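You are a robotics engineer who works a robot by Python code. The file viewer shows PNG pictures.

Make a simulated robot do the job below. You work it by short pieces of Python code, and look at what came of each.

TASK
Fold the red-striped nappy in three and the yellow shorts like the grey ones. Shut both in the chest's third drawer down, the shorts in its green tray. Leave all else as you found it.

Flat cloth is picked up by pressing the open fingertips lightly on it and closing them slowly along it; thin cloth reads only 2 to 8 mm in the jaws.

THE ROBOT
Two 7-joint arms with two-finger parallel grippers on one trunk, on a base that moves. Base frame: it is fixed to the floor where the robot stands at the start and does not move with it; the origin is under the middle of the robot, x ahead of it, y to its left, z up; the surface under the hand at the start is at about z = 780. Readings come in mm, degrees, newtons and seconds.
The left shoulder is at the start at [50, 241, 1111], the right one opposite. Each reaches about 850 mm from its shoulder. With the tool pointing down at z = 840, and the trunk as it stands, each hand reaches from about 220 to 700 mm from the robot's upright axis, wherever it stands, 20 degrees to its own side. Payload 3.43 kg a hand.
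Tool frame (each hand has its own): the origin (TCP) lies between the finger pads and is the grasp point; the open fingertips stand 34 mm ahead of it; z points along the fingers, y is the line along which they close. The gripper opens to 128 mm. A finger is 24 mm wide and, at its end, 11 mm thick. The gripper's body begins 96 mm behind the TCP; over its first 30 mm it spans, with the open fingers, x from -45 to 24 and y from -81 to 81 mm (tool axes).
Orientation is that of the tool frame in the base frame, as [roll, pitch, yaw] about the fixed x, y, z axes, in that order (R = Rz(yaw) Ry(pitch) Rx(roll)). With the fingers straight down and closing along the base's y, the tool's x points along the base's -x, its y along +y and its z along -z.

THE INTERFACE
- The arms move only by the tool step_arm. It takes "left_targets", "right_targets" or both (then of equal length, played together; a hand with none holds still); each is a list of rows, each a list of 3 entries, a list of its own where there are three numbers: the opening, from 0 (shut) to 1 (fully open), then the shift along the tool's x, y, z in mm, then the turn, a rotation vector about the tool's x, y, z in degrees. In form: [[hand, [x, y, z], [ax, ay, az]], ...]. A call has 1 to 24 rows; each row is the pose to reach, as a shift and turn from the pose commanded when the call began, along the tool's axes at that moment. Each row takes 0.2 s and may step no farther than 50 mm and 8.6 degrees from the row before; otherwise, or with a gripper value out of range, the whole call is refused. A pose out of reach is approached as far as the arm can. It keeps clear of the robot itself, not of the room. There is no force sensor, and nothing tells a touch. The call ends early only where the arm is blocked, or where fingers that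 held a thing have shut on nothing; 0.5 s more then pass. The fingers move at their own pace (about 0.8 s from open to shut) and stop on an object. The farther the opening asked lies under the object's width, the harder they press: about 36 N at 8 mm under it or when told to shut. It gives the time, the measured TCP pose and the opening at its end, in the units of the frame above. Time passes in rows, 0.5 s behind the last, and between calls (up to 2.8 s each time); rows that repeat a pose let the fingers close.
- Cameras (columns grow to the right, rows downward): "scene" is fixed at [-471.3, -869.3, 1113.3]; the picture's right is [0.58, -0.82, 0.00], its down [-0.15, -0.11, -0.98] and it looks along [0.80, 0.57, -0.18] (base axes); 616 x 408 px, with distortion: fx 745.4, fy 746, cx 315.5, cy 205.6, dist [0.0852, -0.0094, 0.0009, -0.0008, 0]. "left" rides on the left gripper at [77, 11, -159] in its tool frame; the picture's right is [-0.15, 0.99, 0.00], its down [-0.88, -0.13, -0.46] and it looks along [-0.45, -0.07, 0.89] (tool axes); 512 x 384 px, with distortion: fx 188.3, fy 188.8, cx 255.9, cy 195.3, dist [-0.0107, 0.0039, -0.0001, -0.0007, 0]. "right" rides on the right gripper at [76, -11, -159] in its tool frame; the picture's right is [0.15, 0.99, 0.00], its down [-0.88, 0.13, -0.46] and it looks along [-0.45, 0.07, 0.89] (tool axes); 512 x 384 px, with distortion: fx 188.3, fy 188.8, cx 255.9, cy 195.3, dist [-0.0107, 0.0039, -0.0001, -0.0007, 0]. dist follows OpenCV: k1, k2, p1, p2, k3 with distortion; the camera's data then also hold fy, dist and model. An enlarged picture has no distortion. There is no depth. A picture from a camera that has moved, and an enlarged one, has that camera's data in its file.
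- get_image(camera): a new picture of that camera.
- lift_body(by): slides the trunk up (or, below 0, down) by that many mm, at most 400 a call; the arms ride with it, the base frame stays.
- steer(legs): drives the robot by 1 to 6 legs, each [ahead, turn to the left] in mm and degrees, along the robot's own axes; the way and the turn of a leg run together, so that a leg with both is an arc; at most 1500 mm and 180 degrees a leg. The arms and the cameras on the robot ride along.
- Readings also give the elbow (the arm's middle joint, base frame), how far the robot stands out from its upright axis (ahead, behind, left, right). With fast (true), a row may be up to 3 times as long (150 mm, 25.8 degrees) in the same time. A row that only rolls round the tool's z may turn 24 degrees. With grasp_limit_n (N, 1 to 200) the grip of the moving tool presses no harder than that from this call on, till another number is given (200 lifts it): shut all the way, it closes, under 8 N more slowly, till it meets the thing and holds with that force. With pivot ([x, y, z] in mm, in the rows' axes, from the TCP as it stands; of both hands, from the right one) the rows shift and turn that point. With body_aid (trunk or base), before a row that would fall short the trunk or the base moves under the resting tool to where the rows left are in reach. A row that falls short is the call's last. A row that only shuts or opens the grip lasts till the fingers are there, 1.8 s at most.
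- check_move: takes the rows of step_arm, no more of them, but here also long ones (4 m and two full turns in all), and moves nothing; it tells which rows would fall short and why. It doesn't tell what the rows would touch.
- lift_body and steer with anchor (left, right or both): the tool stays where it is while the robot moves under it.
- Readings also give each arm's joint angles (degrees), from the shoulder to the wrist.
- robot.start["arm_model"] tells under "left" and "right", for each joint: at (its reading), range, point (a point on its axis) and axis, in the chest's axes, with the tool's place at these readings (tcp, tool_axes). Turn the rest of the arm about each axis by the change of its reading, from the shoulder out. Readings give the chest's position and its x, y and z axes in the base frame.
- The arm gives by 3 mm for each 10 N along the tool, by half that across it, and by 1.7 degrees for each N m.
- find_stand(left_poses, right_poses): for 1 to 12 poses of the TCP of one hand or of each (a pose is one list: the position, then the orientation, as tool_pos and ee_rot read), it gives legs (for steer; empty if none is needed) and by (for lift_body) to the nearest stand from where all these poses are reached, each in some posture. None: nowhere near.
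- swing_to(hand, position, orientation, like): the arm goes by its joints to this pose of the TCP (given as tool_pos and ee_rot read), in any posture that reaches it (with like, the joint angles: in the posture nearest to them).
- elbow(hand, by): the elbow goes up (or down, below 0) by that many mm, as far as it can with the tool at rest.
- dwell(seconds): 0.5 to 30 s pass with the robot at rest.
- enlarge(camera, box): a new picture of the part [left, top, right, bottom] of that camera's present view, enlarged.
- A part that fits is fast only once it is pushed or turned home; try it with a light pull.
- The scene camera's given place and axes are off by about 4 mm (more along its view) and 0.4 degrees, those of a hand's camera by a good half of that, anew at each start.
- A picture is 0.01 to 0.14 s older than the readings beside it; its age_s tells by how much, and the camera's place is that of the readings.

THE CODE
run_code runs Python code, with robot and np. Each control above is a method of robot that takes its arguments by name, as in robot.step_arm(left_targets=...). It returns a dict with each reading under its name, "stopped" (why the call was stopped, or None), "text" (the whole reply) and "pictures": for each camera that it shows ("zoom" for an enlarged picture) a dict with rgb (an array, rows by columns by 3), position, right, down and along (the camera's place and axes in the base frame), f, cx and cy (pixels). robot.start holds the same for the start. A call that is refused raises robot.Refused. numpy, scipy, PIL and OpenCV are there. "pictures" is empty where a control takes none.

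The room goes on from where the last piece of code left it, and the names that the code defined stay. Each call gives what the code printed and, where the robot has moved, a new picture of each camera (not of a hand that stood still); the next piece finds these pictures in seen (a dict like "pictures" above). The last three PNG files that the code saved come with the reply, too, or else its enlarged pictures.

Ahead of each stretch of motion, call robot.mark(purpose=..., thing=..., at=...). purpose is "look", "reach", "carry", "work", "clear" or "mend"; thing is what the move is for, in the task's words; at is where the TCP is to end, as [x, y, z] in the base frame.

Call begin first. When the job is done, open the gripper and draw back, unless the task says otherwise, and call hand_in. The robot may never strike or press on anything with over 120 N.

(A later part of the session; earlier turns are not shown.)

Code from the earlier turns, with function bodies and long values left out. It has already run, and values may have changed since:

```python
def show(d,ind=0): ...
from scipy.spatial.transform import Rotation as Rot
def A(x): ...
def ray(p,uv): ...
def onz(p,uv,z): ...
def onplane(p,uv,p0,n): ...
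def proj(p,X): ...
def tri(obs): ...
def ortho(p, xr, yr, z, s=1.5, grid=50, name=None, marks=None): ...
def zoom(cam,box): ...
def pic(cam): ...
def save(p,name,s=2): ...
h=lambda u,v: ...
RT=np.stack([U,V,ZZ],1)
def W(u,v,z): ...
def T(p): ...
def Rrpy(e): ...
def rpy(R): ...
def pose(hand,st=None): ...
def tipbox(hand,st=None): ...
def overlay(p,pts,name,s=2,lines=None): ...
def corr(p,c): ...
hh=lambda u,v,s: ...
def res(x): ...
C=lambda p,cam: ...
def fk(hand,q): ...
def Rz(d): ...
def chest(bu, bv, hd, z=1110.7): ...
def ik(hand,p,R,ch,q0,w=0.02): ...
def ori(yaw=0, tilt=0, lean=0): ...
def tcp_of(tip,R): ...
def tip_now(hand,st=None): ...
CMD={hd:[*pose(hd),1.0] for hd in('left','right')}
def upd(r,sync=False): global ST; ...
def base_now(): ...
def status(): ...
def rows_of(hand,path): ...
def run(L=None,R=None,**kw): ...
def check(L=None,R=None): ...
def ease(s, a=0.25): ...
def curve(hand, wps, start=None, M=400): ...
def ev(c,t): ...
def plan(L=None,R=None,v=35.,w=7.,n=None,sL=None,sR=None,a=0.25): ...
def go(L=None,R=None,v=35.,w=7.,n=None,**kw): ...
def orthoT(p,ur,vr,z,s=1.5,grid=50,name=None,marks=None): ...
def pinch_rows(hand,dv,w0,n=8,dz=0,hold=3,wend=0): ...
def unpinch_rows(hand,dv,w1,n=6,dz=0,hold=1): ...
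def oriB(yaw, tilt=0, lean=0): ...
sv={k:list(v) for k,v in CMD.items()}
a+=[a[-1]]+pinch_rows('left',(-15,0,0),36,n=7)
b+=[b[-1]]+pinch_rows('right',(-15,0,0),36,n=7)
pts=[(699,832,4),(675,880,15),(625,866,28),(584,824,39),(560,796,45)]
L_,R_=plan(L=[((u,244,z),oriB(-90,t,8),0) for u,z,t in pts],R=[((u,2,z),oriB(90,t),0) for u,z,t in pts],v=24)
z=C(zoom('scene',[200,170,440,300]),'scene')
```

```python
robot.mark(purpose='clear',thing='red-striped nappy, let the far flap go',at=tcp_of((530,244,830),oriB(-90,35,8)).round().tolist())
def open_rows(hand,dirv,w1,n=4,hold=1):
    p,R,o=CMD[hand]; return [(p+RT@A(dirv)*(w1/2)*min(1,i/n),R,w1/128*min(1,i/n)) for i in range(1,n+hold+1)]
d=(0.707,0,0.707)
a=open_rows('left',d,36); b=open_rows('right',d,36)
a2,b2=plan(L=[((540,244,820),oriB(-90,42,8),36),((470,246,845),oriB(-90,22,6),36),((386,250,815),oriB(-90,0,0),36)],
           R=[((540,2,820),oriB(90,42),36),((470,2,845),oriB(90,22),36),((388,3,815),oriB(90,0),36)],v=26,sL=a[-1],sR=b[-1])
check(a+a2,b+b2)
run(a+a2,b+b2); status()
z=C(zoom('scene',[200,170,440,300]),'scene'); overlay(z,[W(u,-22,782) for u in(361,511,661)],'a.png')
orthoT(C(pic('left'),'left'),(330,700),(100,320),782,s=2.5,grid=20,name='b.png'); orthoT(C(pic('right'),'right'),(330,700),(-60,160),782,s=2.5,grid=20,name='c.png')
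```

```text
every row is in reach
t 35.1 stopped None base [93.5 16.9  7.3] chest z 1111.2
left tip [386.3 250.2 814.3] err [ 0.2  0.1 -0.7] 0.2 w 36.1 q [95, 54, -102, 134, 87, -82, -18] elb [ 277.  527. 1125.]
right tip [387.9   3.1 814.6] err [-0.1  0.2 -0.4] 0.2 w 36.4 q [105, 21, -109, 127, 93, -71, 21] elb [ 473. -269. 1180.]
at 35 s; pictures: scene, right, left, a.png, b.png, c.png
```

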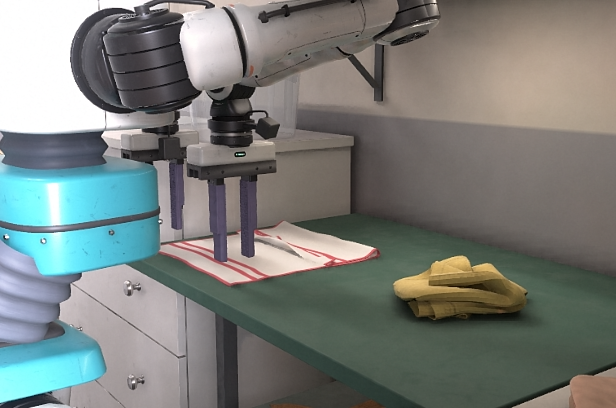

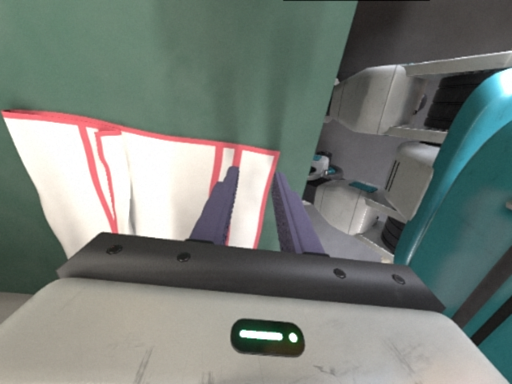

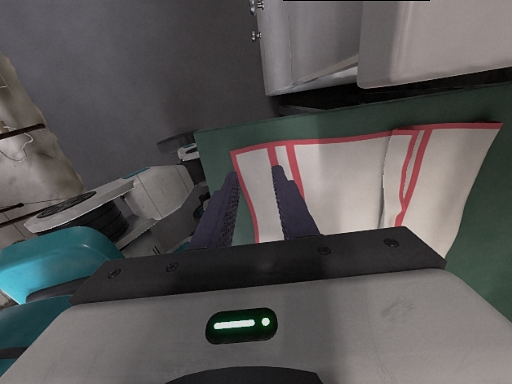

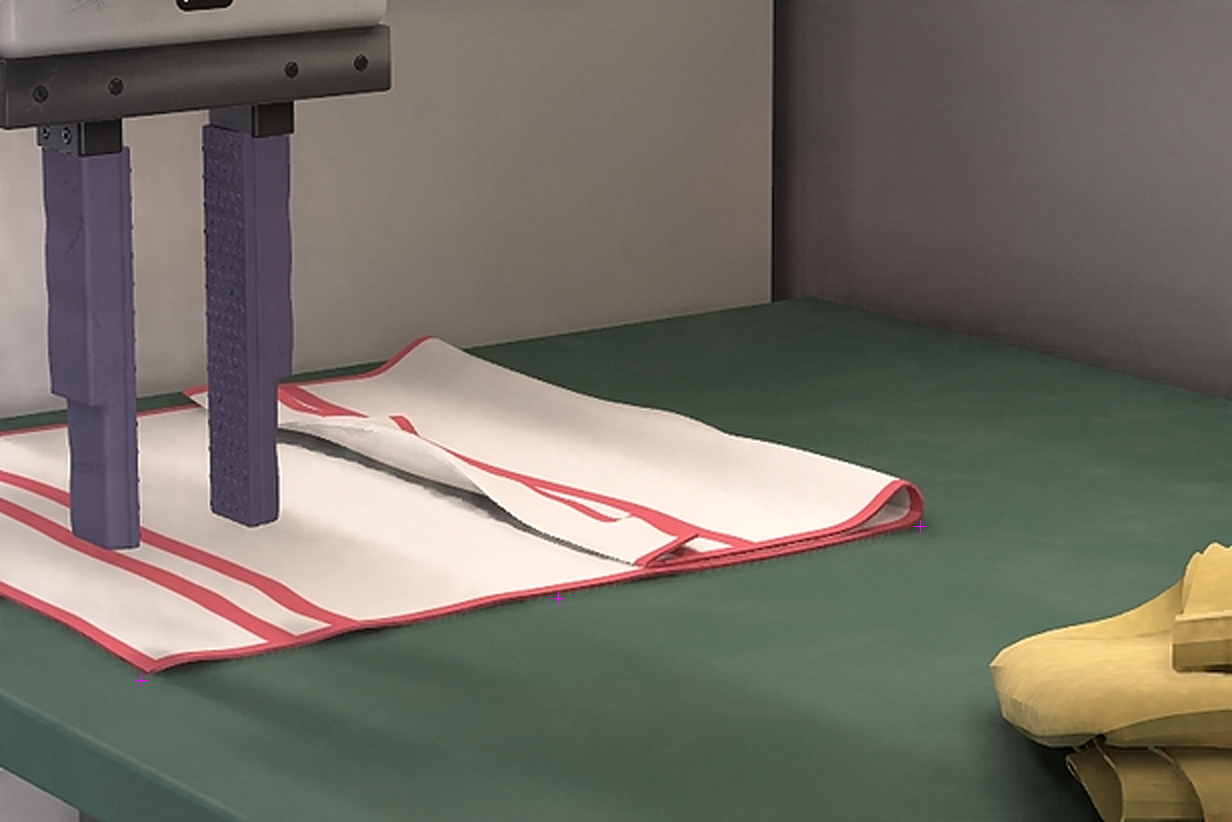

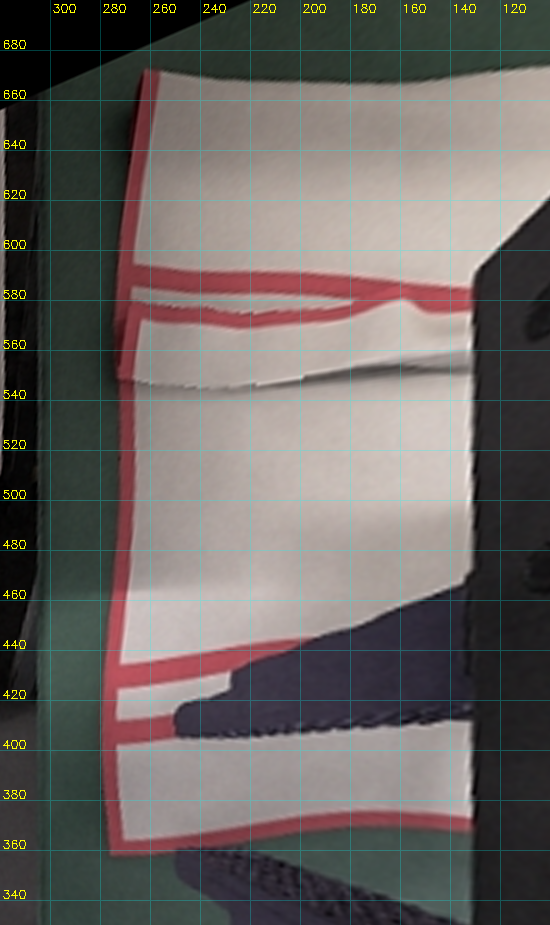

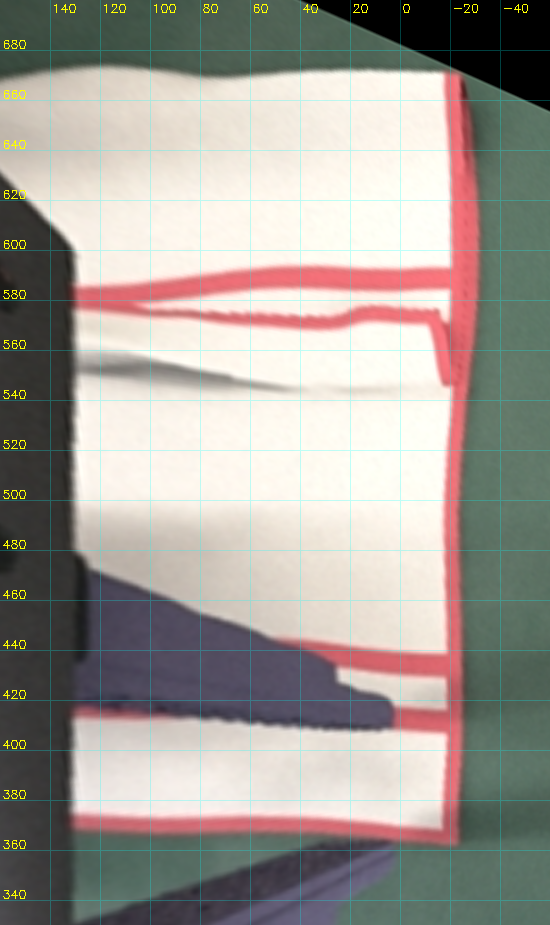

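```python
z=C(zoom('scene',[295,235,365,280]),'scene'); overlay(z,[W(u,-20,783) for u in(545,575)],'a.png')
save(zoom('right',[60,110,180,240]),'b.png'); save(zoom('left',[340,110,460,240]),'c.png')
```

```text
at 35 s; pictures: a.png, b.png, c.png
```

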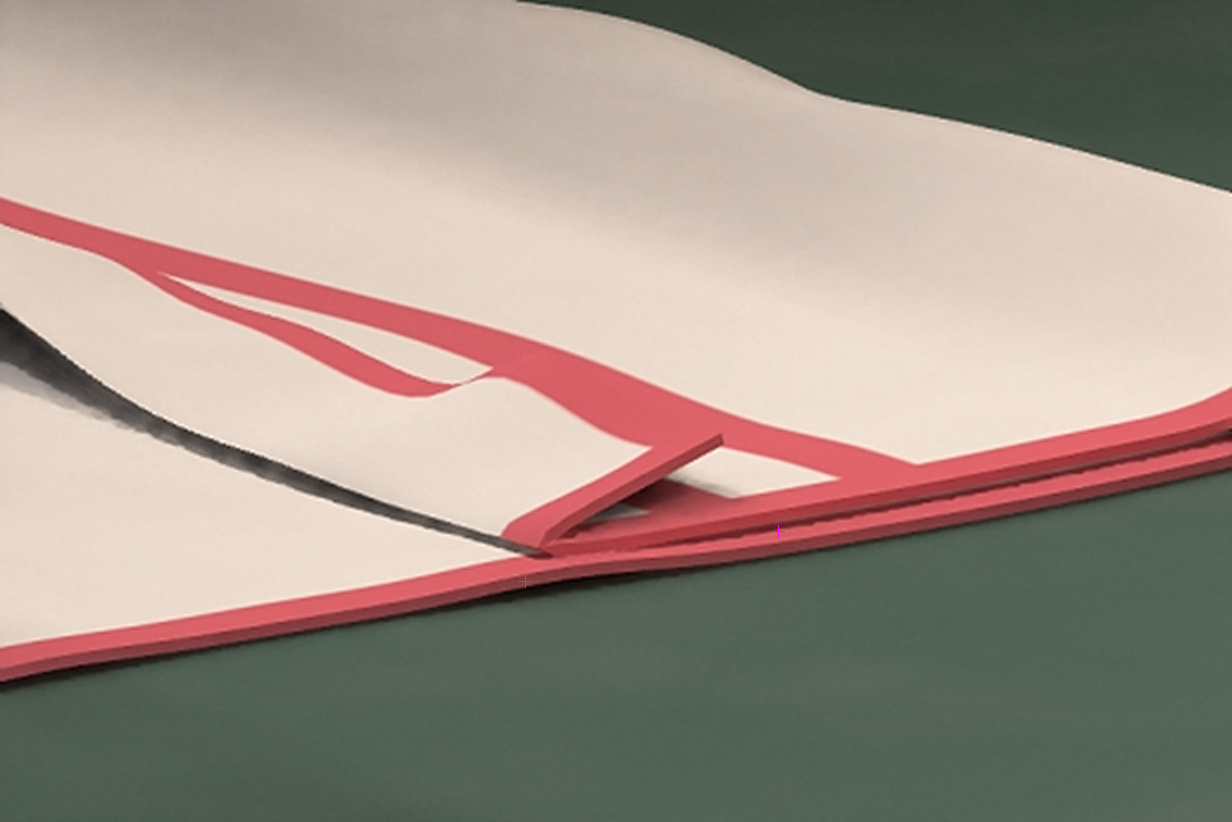

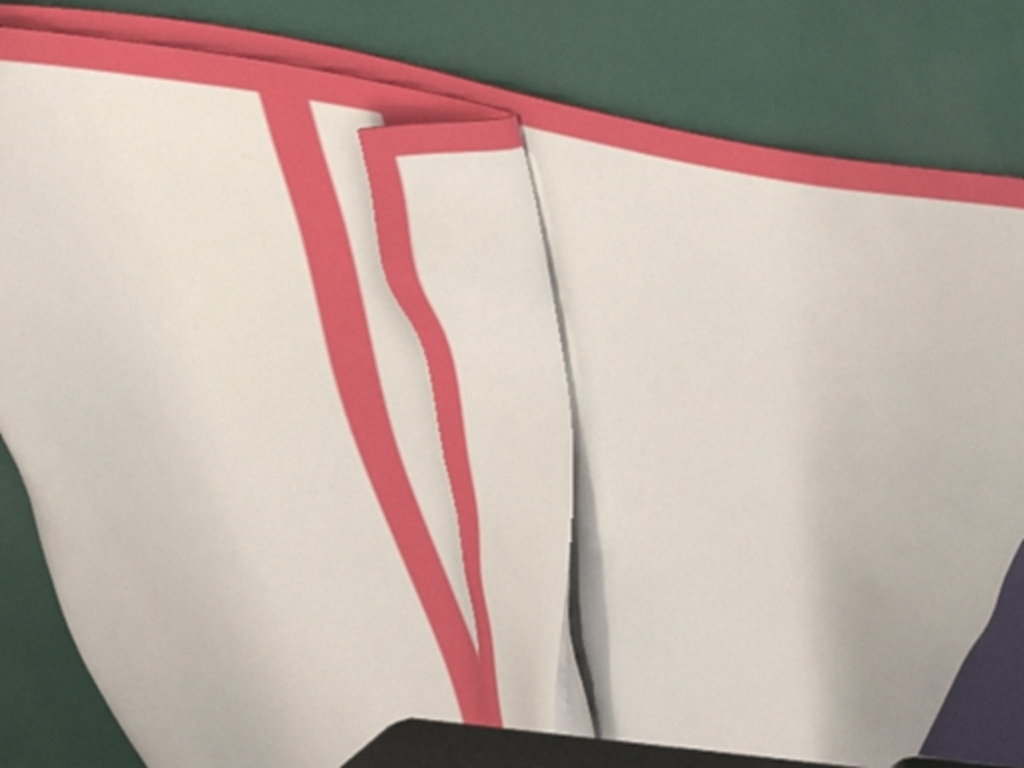

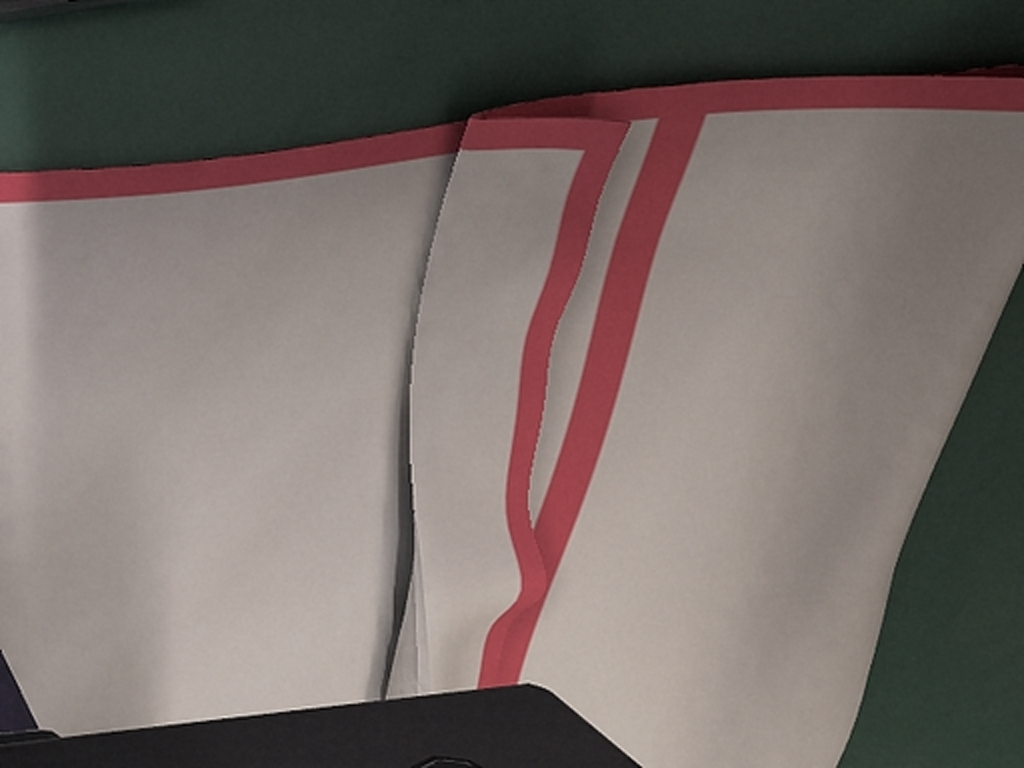

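```python
robot.mark(purpose='mend',thing='red-striped nappy, turn the cuff open',at=tcp_of((520,225,800),oriB(-90)).round().tolist())
BL,BR=oriB(-90),oriB(90)
go(L=[((470,235,828),BL,24),((570,225,826),BL,14),((598,225,797),BL,14)],R=[((470,10,828),BR,24),((570,18,826),BR,14),((598,18,797),BR,14)],v=30); status()
z=C(zoom('scene',[270,200,380,280]),'scene'); save(z,'a.png')
orthoT(C(zoom('left',[176,110,336,230]),'left'),(530,640),(190,290),789,s=8,grid=10,name='b.png'); orthoT(C(zoom('right',[176,110,336,230]),'right'),(530,640),(-40,60),789,s=8,grid=10,name='c.png')
```

```text
t 37.9 stopped None base [93.5 16.9  7.3] chest z 1110.3
left tip [598.3 225.5 796.6] err [ 0.3  0.5 -0.4] 0.1 w 13.0 q [91, 27, -99, 81, 92, -81, -44] elb [ 378.  425. 1111.]
right tip [598.5  18.1 796.6] err [ 0.5  0.  -0.4] 0.2 w 13.3 q [97, 17, -109, 82, 100, -75, -20] elb [ 481. -249. 1143.]
at 38 s; pictures: scene, right, left, a.png, b.png, c.png
```

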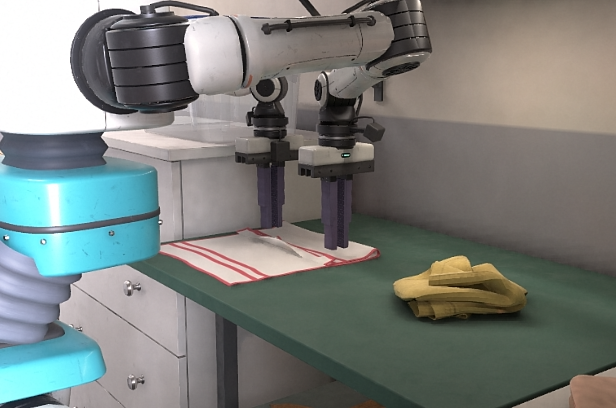

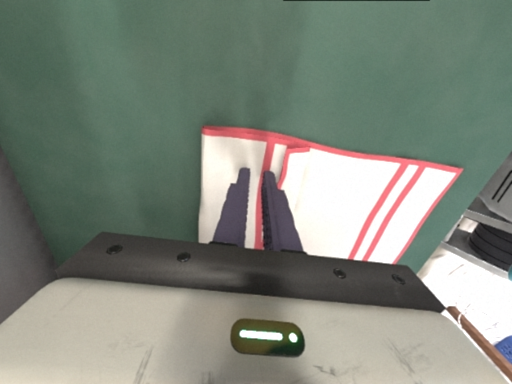

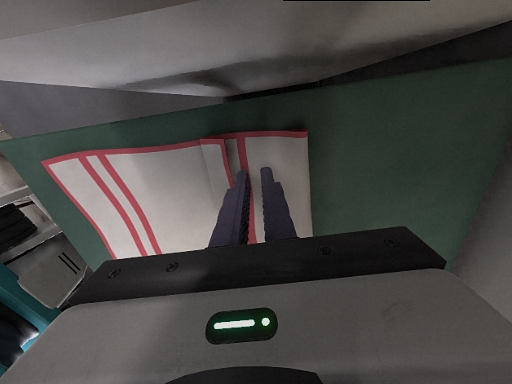

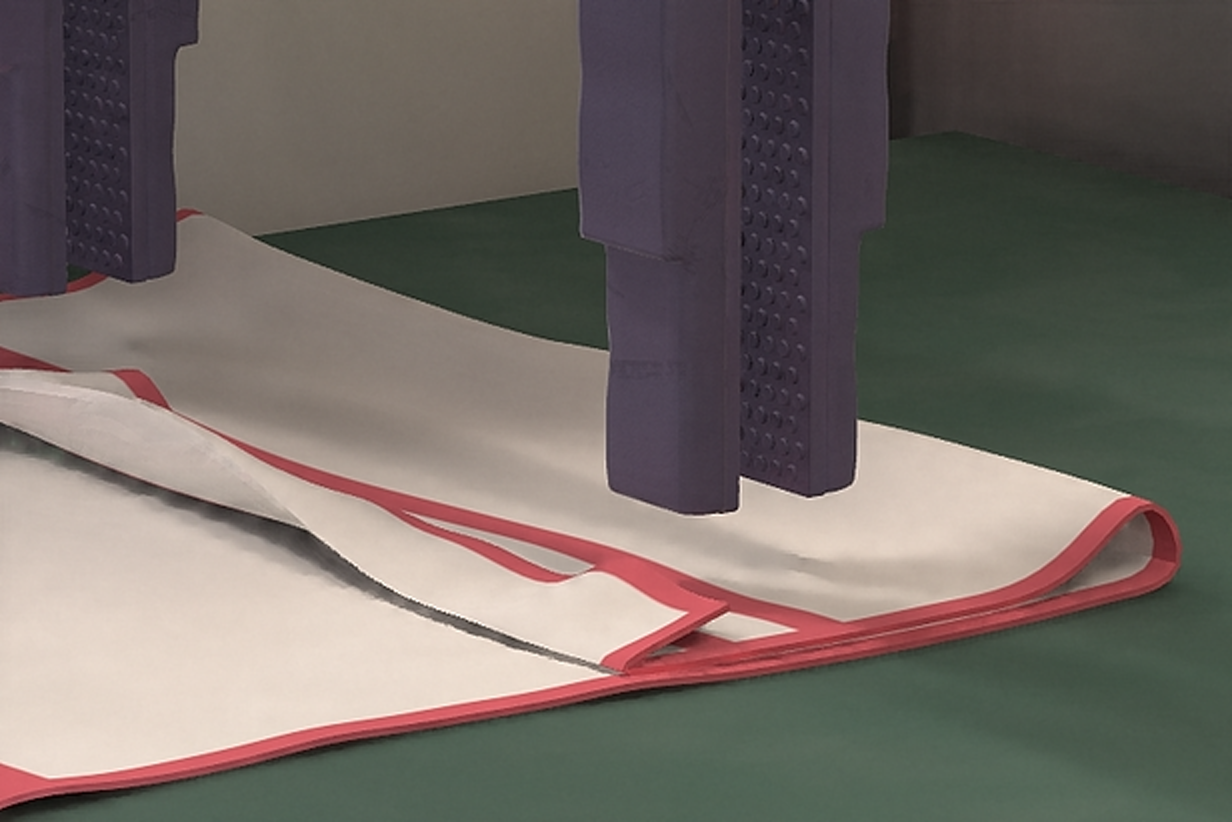

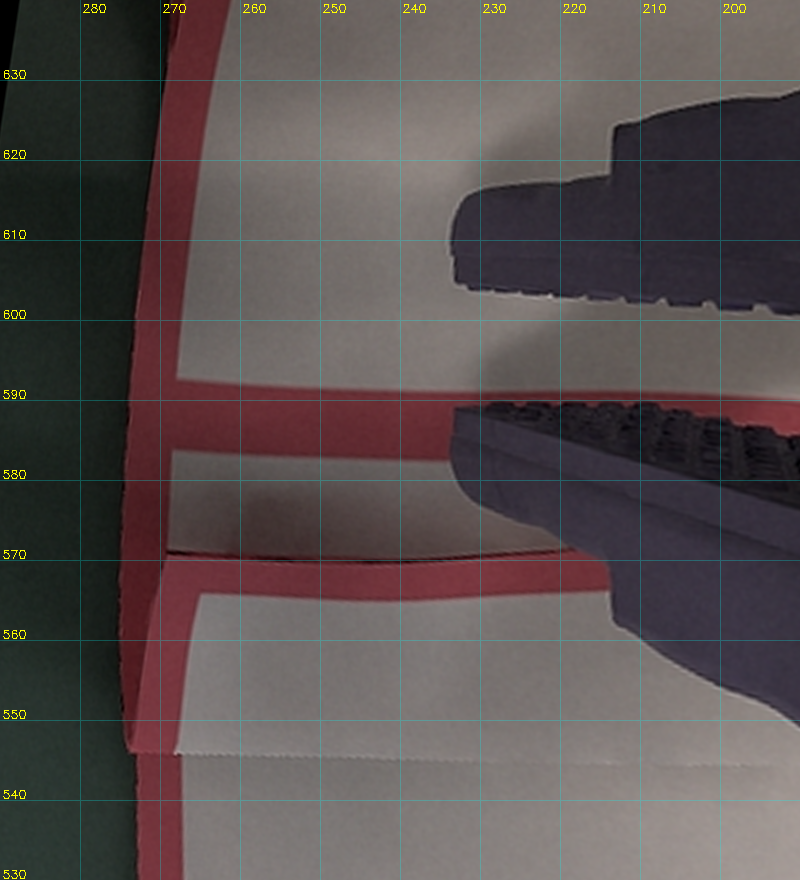

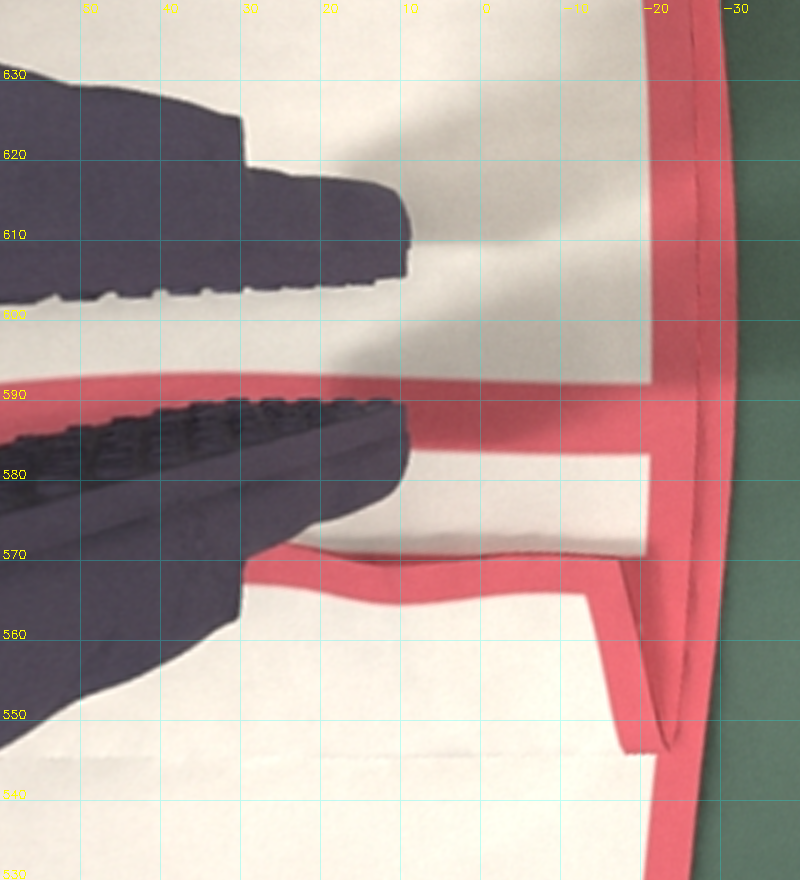

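```python
pts=[(596,789),(593.5,785.5),(590,785.5),(587,788),(584,792),(580,796),(574,799),(564,800),(550,798),(532,796),(510,798),(485,806),(455,815),(420,818),(396,817),(386,815)]
a=[(tcp_of((u,225 if i<11 else 225+(i-10)*5,z),BL),BL,(14 if i<11 else min(30,14+(i-10)*6))/128) for i,(u,z) in enumerate(pts)]
b=[(tcp_of((u,14 if i<11 else 14-(i-10)*2.2,z),BR),BR,(14 if i<11 else min(30,14+(i-10)*6))/128) for i,(u,z) in enumerate(pts)]
run(a,b); status()
z=C(zoom('scene',[200,170,440,300]),'scene'); overlay(z,[W(u,-22,782) for u in(361,511,661)],'a.png')
orthoT(C(pic('left'),'left'),(330,700),(100,320),782,s=2.5,grid=20,name='b.png'); orthoT(C(pic('right'),'right'),(330,700),(-60,160),782,s=2.5,grid=20,name='c.png')
```

```text
t 41.6 stopped None base [93.5 16.9  7.3] chest z 1109.9
left tip [386.1 250.2 815.2] err [-0.   0.2  0.2] 0.2 w 30.2 q [97, 54, -103, 134, 87, -82, -18] elb [ 277.  527. 1128.]
right tip [386.5   2.5 815. ] err [ 0.5 -0.5  0. ] 0.2 w 30.4 q [105, 21, -109, 128, 94, -71, 22] elb [ 471. -269. 1183.]
at 42 s; pictures: scene, right, left, a.png, b.png, c.png
```

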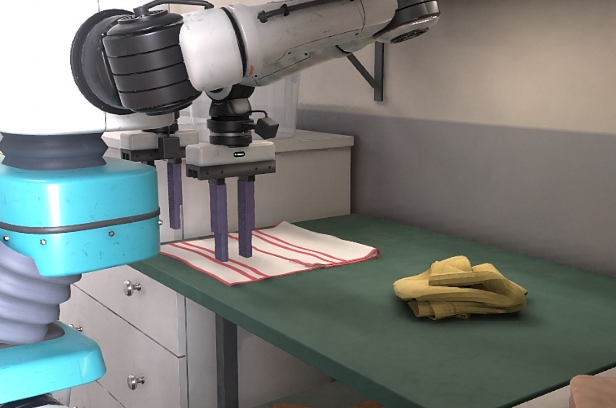

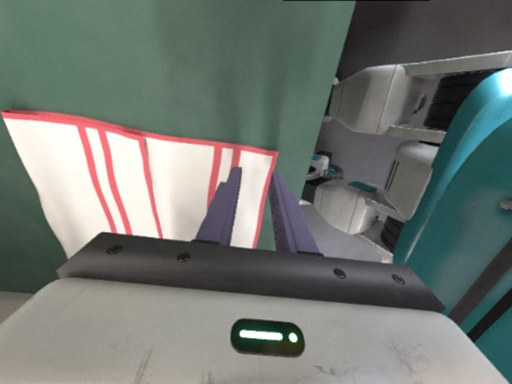

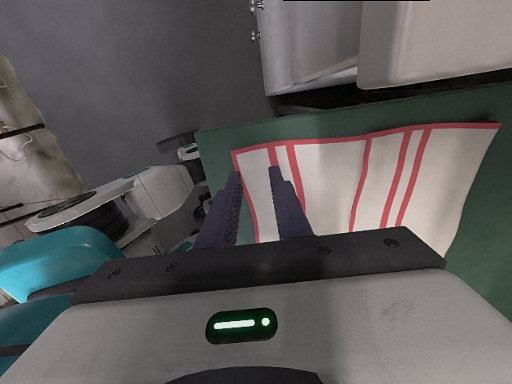

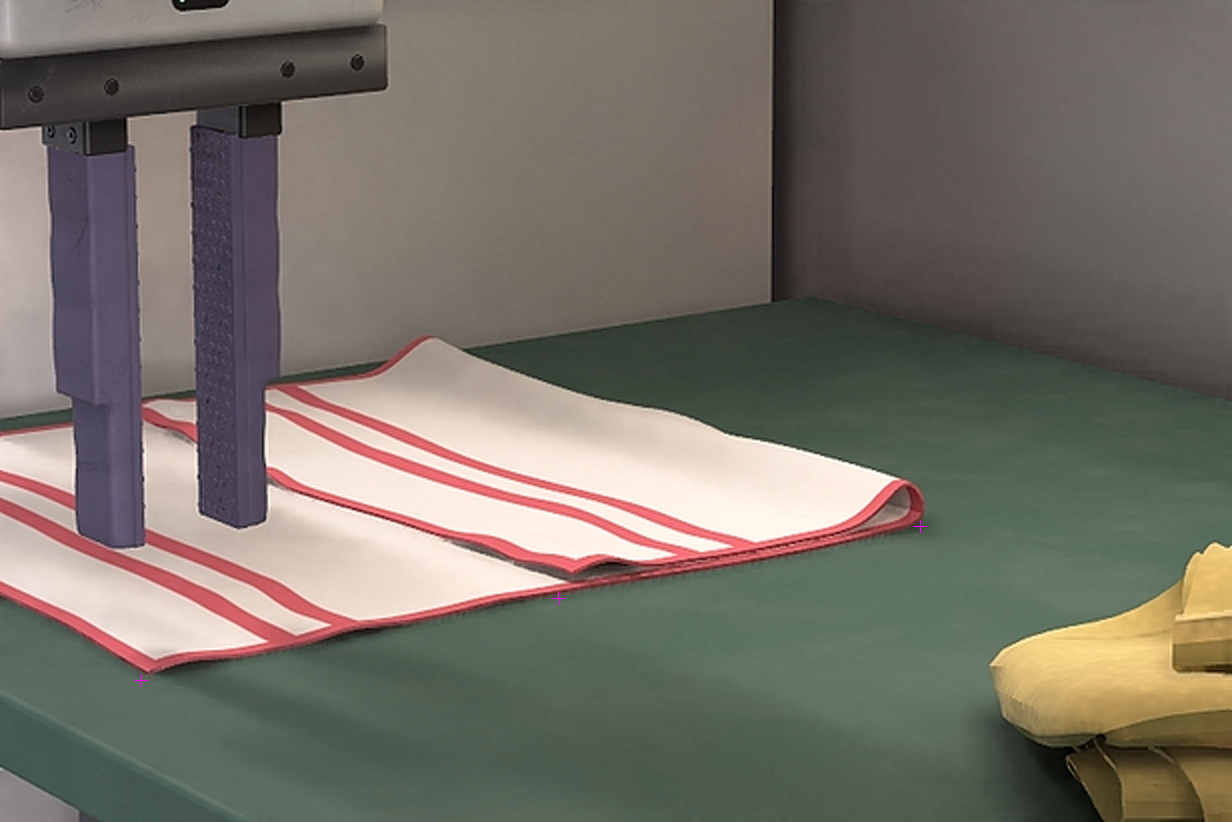

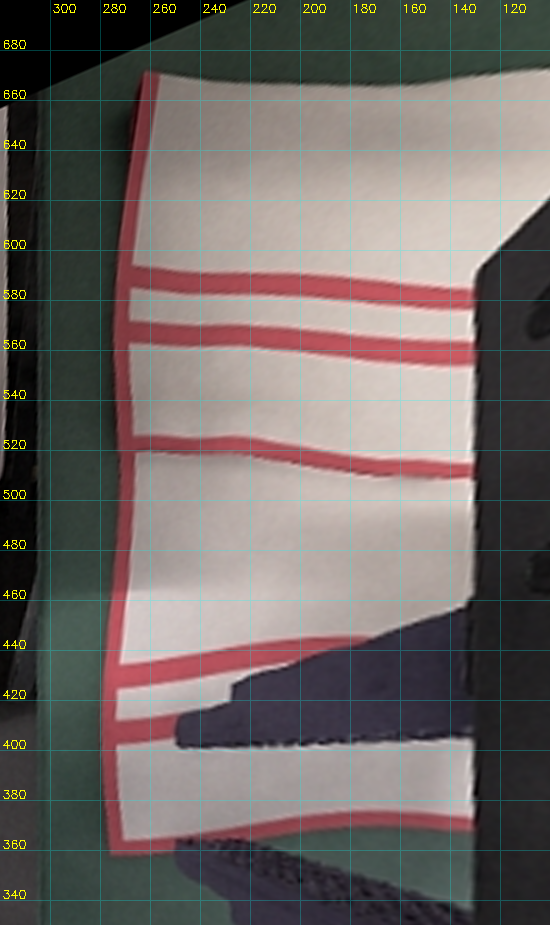

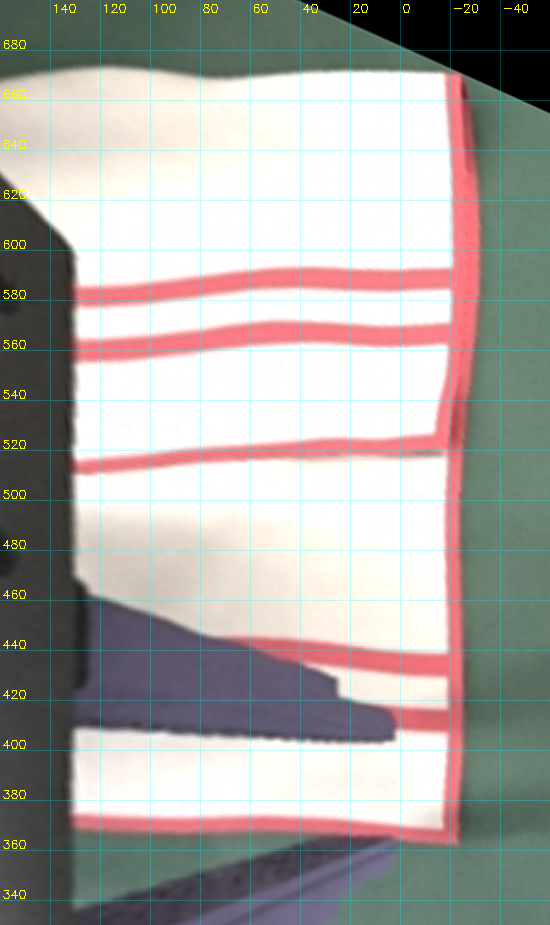

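```python
def down_pinch(Lw,Rw,dvL,dvR,w0,n=7,v=12):
    a,b=plan(L=Lw,R=Rw,v=v)
    sv={k:list(x) for k,x in CMD.items()}
    if a: CMD['left']=list(a[-1]); a+=[a[-1]]+pinch_rows('left',dvL,w0,n=n)
    if b: CMD['right']=list(b[-1]); b+=[b[-1]]+pinch_rows('right',dvR,w0,n=n)
    CMD.update(sv); return run(a,b)
robot.mark(purpose='reach',thing='red-striped nappy, near edge',at=tcp_of((400,248,781),BL).round().tolist())
down_pinch([((385,248,779.3),BL,36)],[((389.5,4,779.3),BR,36)],(15,0,0),(15,0,0),36); status()
save(zoom('scene',[130,210,330,300]),'a.png')
```

```text
t 45.2 stopped None base [93.5 16.9  7.3] chest z 1110.0
left tip [398.6 247.  781.6] err [-1.3 -0.9  2.3] 0.3 w 2.1 q [92, 52, -105, 130, 82, -79, -19] elb [ 287.  521. 1111.]
right tip [403.6   4.8 781.8] err [-0.9  0.6  2.5] 0.4 w 2.3 q [101, 21, -112, 124, 89, -68, 19] elb [ 476. -268. 1160.]
at 45 s; pictures: scene, right, left, a.png
```

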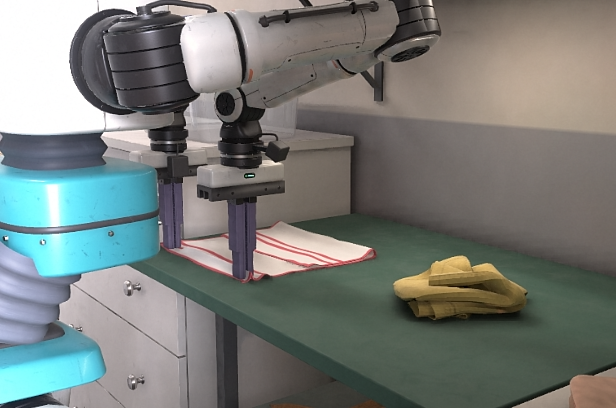

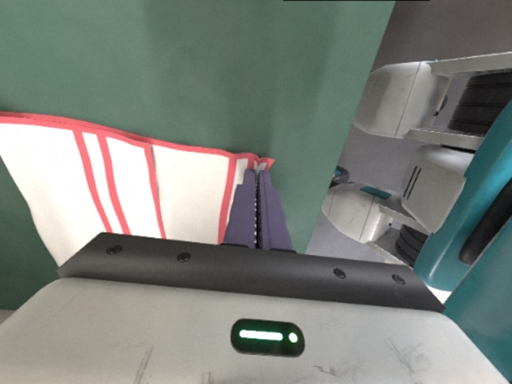

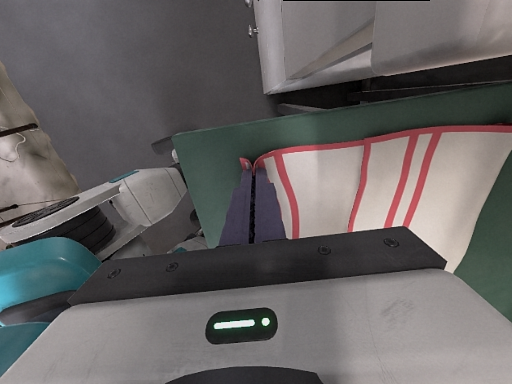

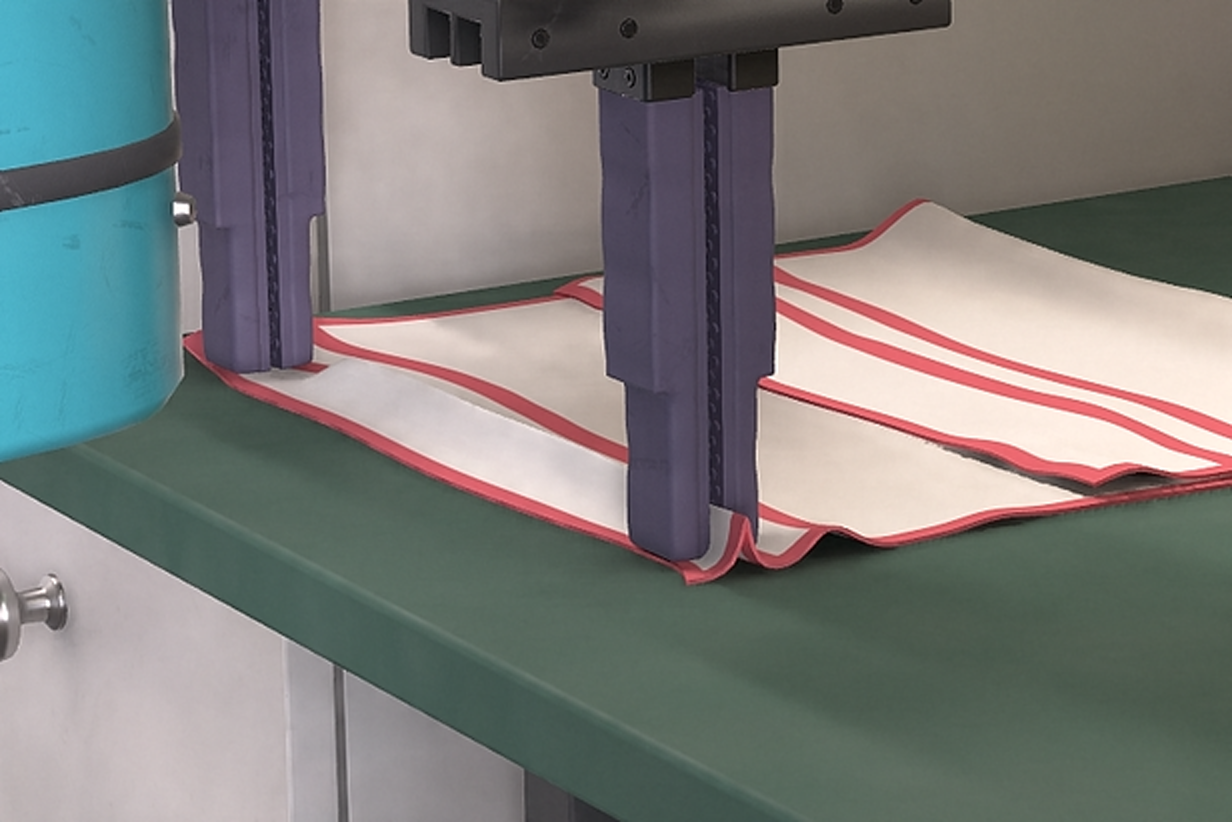

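```python
pts=[(420,826,-2,3),(462,866,-7,6),(505,878,-12,8),(556,850,-18,8),(588,816,-22,8),(599,797,-23,8)]
L_,R_=plan(L=[((u-2,246,z),oriB(-90,t,l),0) for u,z,t,l in pts],R=[((u+2,2,z),oriB(90,t),0) for u,z,t,l in pts],v=24)
print(len(L_)); check(L_,R_)
robot.mark(purpose='work',thing='red-striped nappy, fold the near third in',at=tcp_of((597,246,797),oriB(-90,-23,8)).round().tolist())
run(L_,R_); status()
z=C(zoom('scene',[230,190,400,290]),'scene'); overlay(z,[W(u,-26,782) for u in(501,654)],'a.png')
orthoT(C(pic('left'),'left'),(450,700),(100,320),790,s=3,grid=20,name='b.png'); orthoT(C(pic('right'),'right'),(450,700),(-60,160),790,s=3,grid=20,name='c.png')
```

```text
17
every row is in reach
t 49.1 stopped None base [93.5 16.9  7.3] chest z 1110.3
left tip [597.3 245.5 797. ] err [ 0.3 -0.4  0. ] 0.2 w 1.8 q [87, 3, -103, 33, 100, -105, -70] elb [ 420.  301. 1090.]
right tip [601.2   2.  796.6] err [-0.   0.1 -0.3] 0.4 w 2.3 q [89, 7, -105, 46, 116, -95, -46] elb [ 485. -194. 1102.]
at 49 s; pictures: scene, right, left, a.png, b.png, c.png
```

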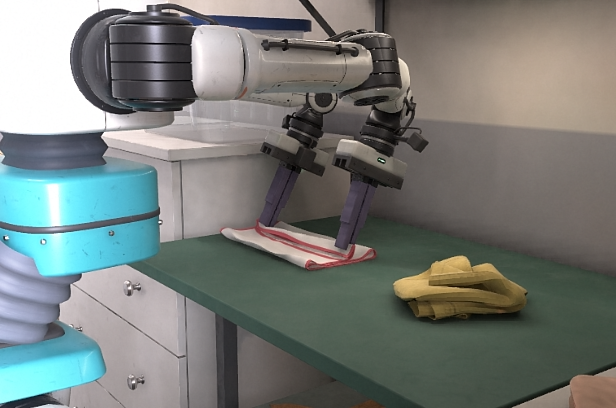

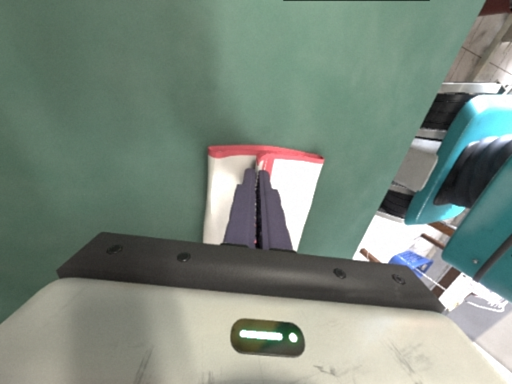

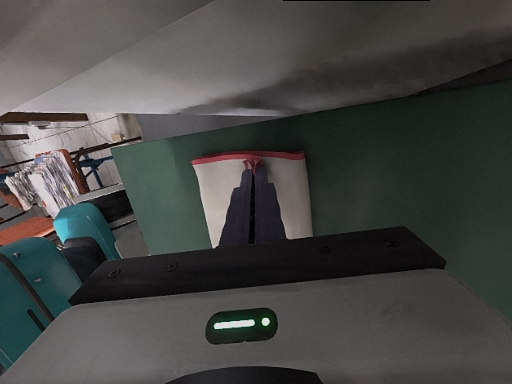

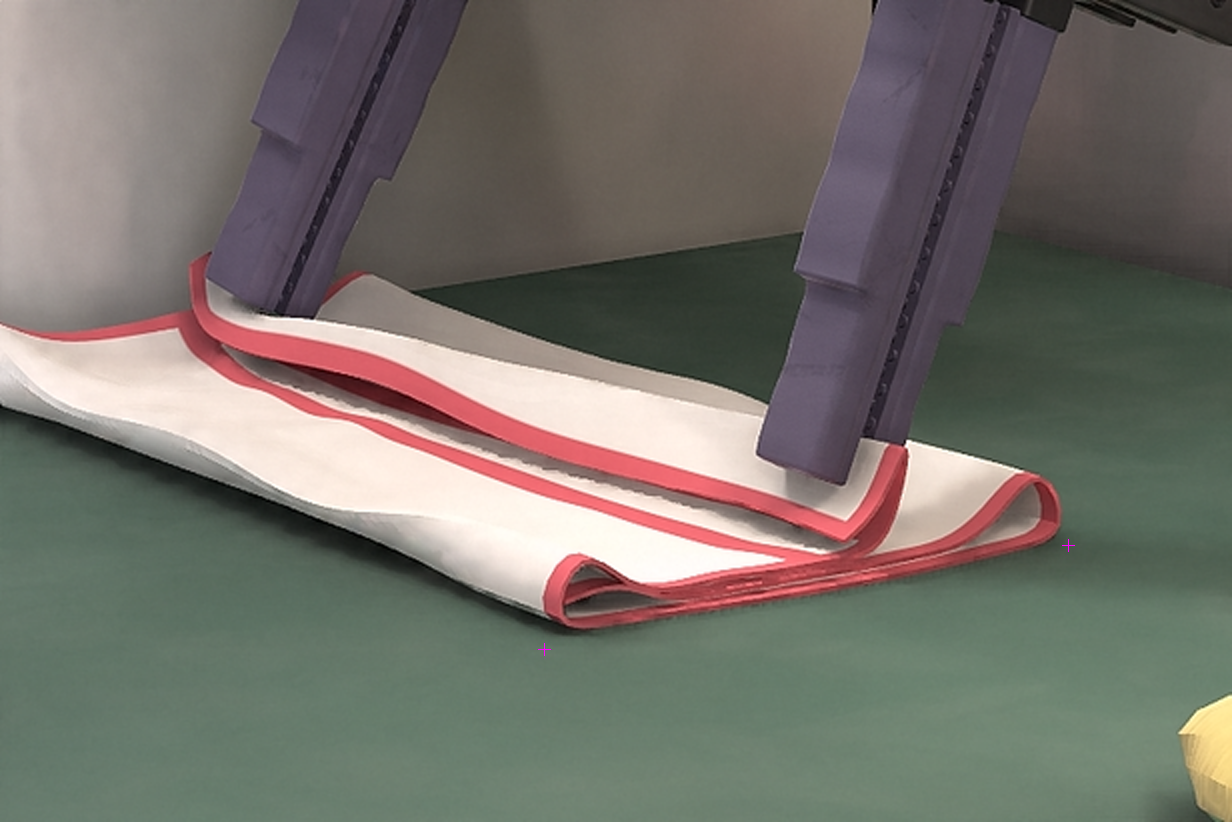

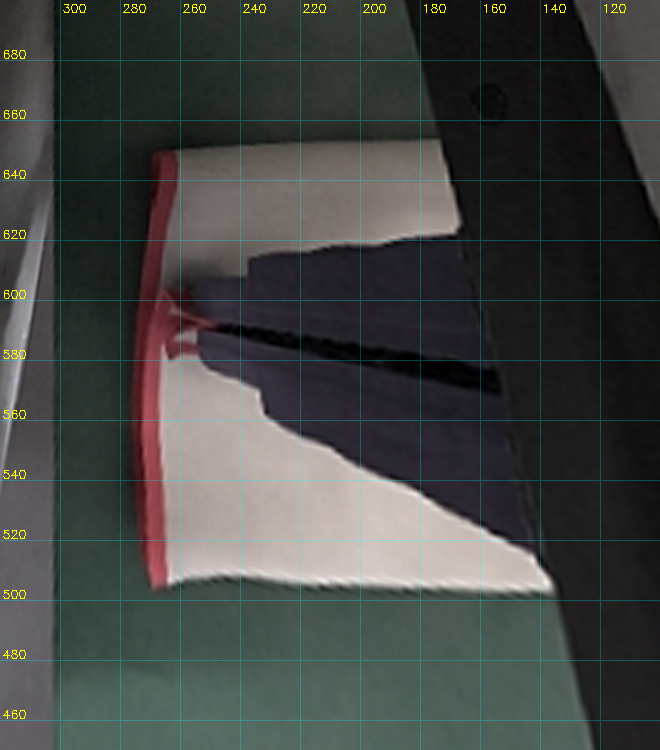

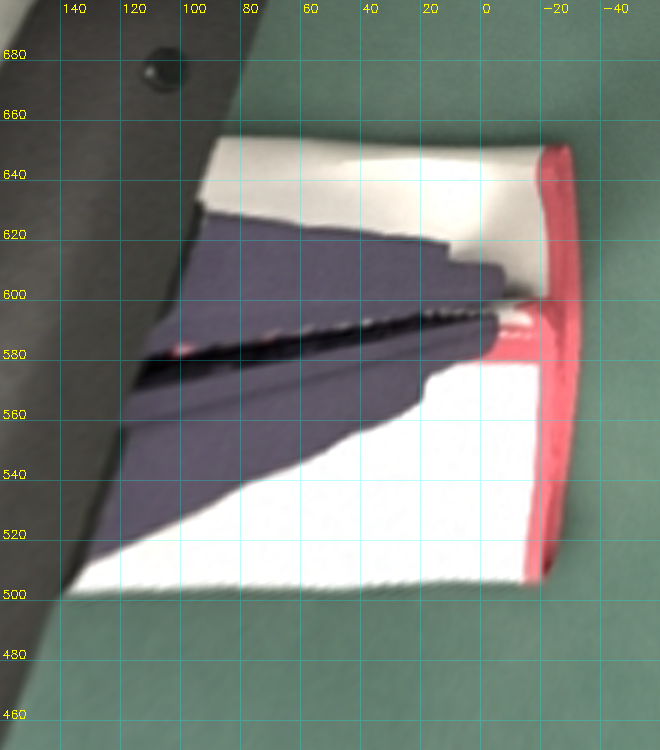

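```python
robot.mark(purpose='clear',thing='red-striped nappy, let the near flap go',at=tcp_of((596,240,815),oriB(-90,0,4)).round().tolist())
seq=[(601,799,-23,8),(604,802,-23,20),(605,805,-21,32),(604,808,-17,40),(602,811,-12,44),(600,813,-6,44),(598,814,0,44)]
a=[(tcp_of((u-2,246-i,z),oriB(-90,t,8)),oriB(-90,t,8),w/128) for i,(u,z,t,w) in enumerate(seq)]
b=[(tcp_of((u+2,2+i,z),oriB(90,t)),oriB(90,t),w/128) for i,(u,z,t,w) in enumerate(seq)]
run(a,b); status()
z=C(zoom('scene',[230,190,400,290]),'scene'); overlay(z,[W(u,-26,782) for u in(501,654)],'a.png')
orthoT(C(zoom('left',[160,100,352,244]),'left'),(490,680),(180,300),795,s=4.5,grid=10,name='b.png'); orthoT(C(zoom('right',[160,100,352,244]),'right'),(490,680),(-50,70),795,s=4.5,grid=10,name='c.png')
```

```text
t 50.9 stopped None base [93.5 16.9  7.3] chest z 1110.6
left tip [596.6 240.4 814. ] err [0.5 0.3 0. ] 0.3 w 43.9 q [96, 24, -105, 81, 92, -85, -41] elb [ 385.  410. 1137.]
right tip [601.2   7.9 813.9] err [ 1.1  0.  -0.1] 0.3 w 43.7 q [100, 19, -110, 84, 102, -75, -21] elb [ 478. -256. 1157.]
at 51 s; pictures: scene, right, left, a.png, b.png, c.png
```

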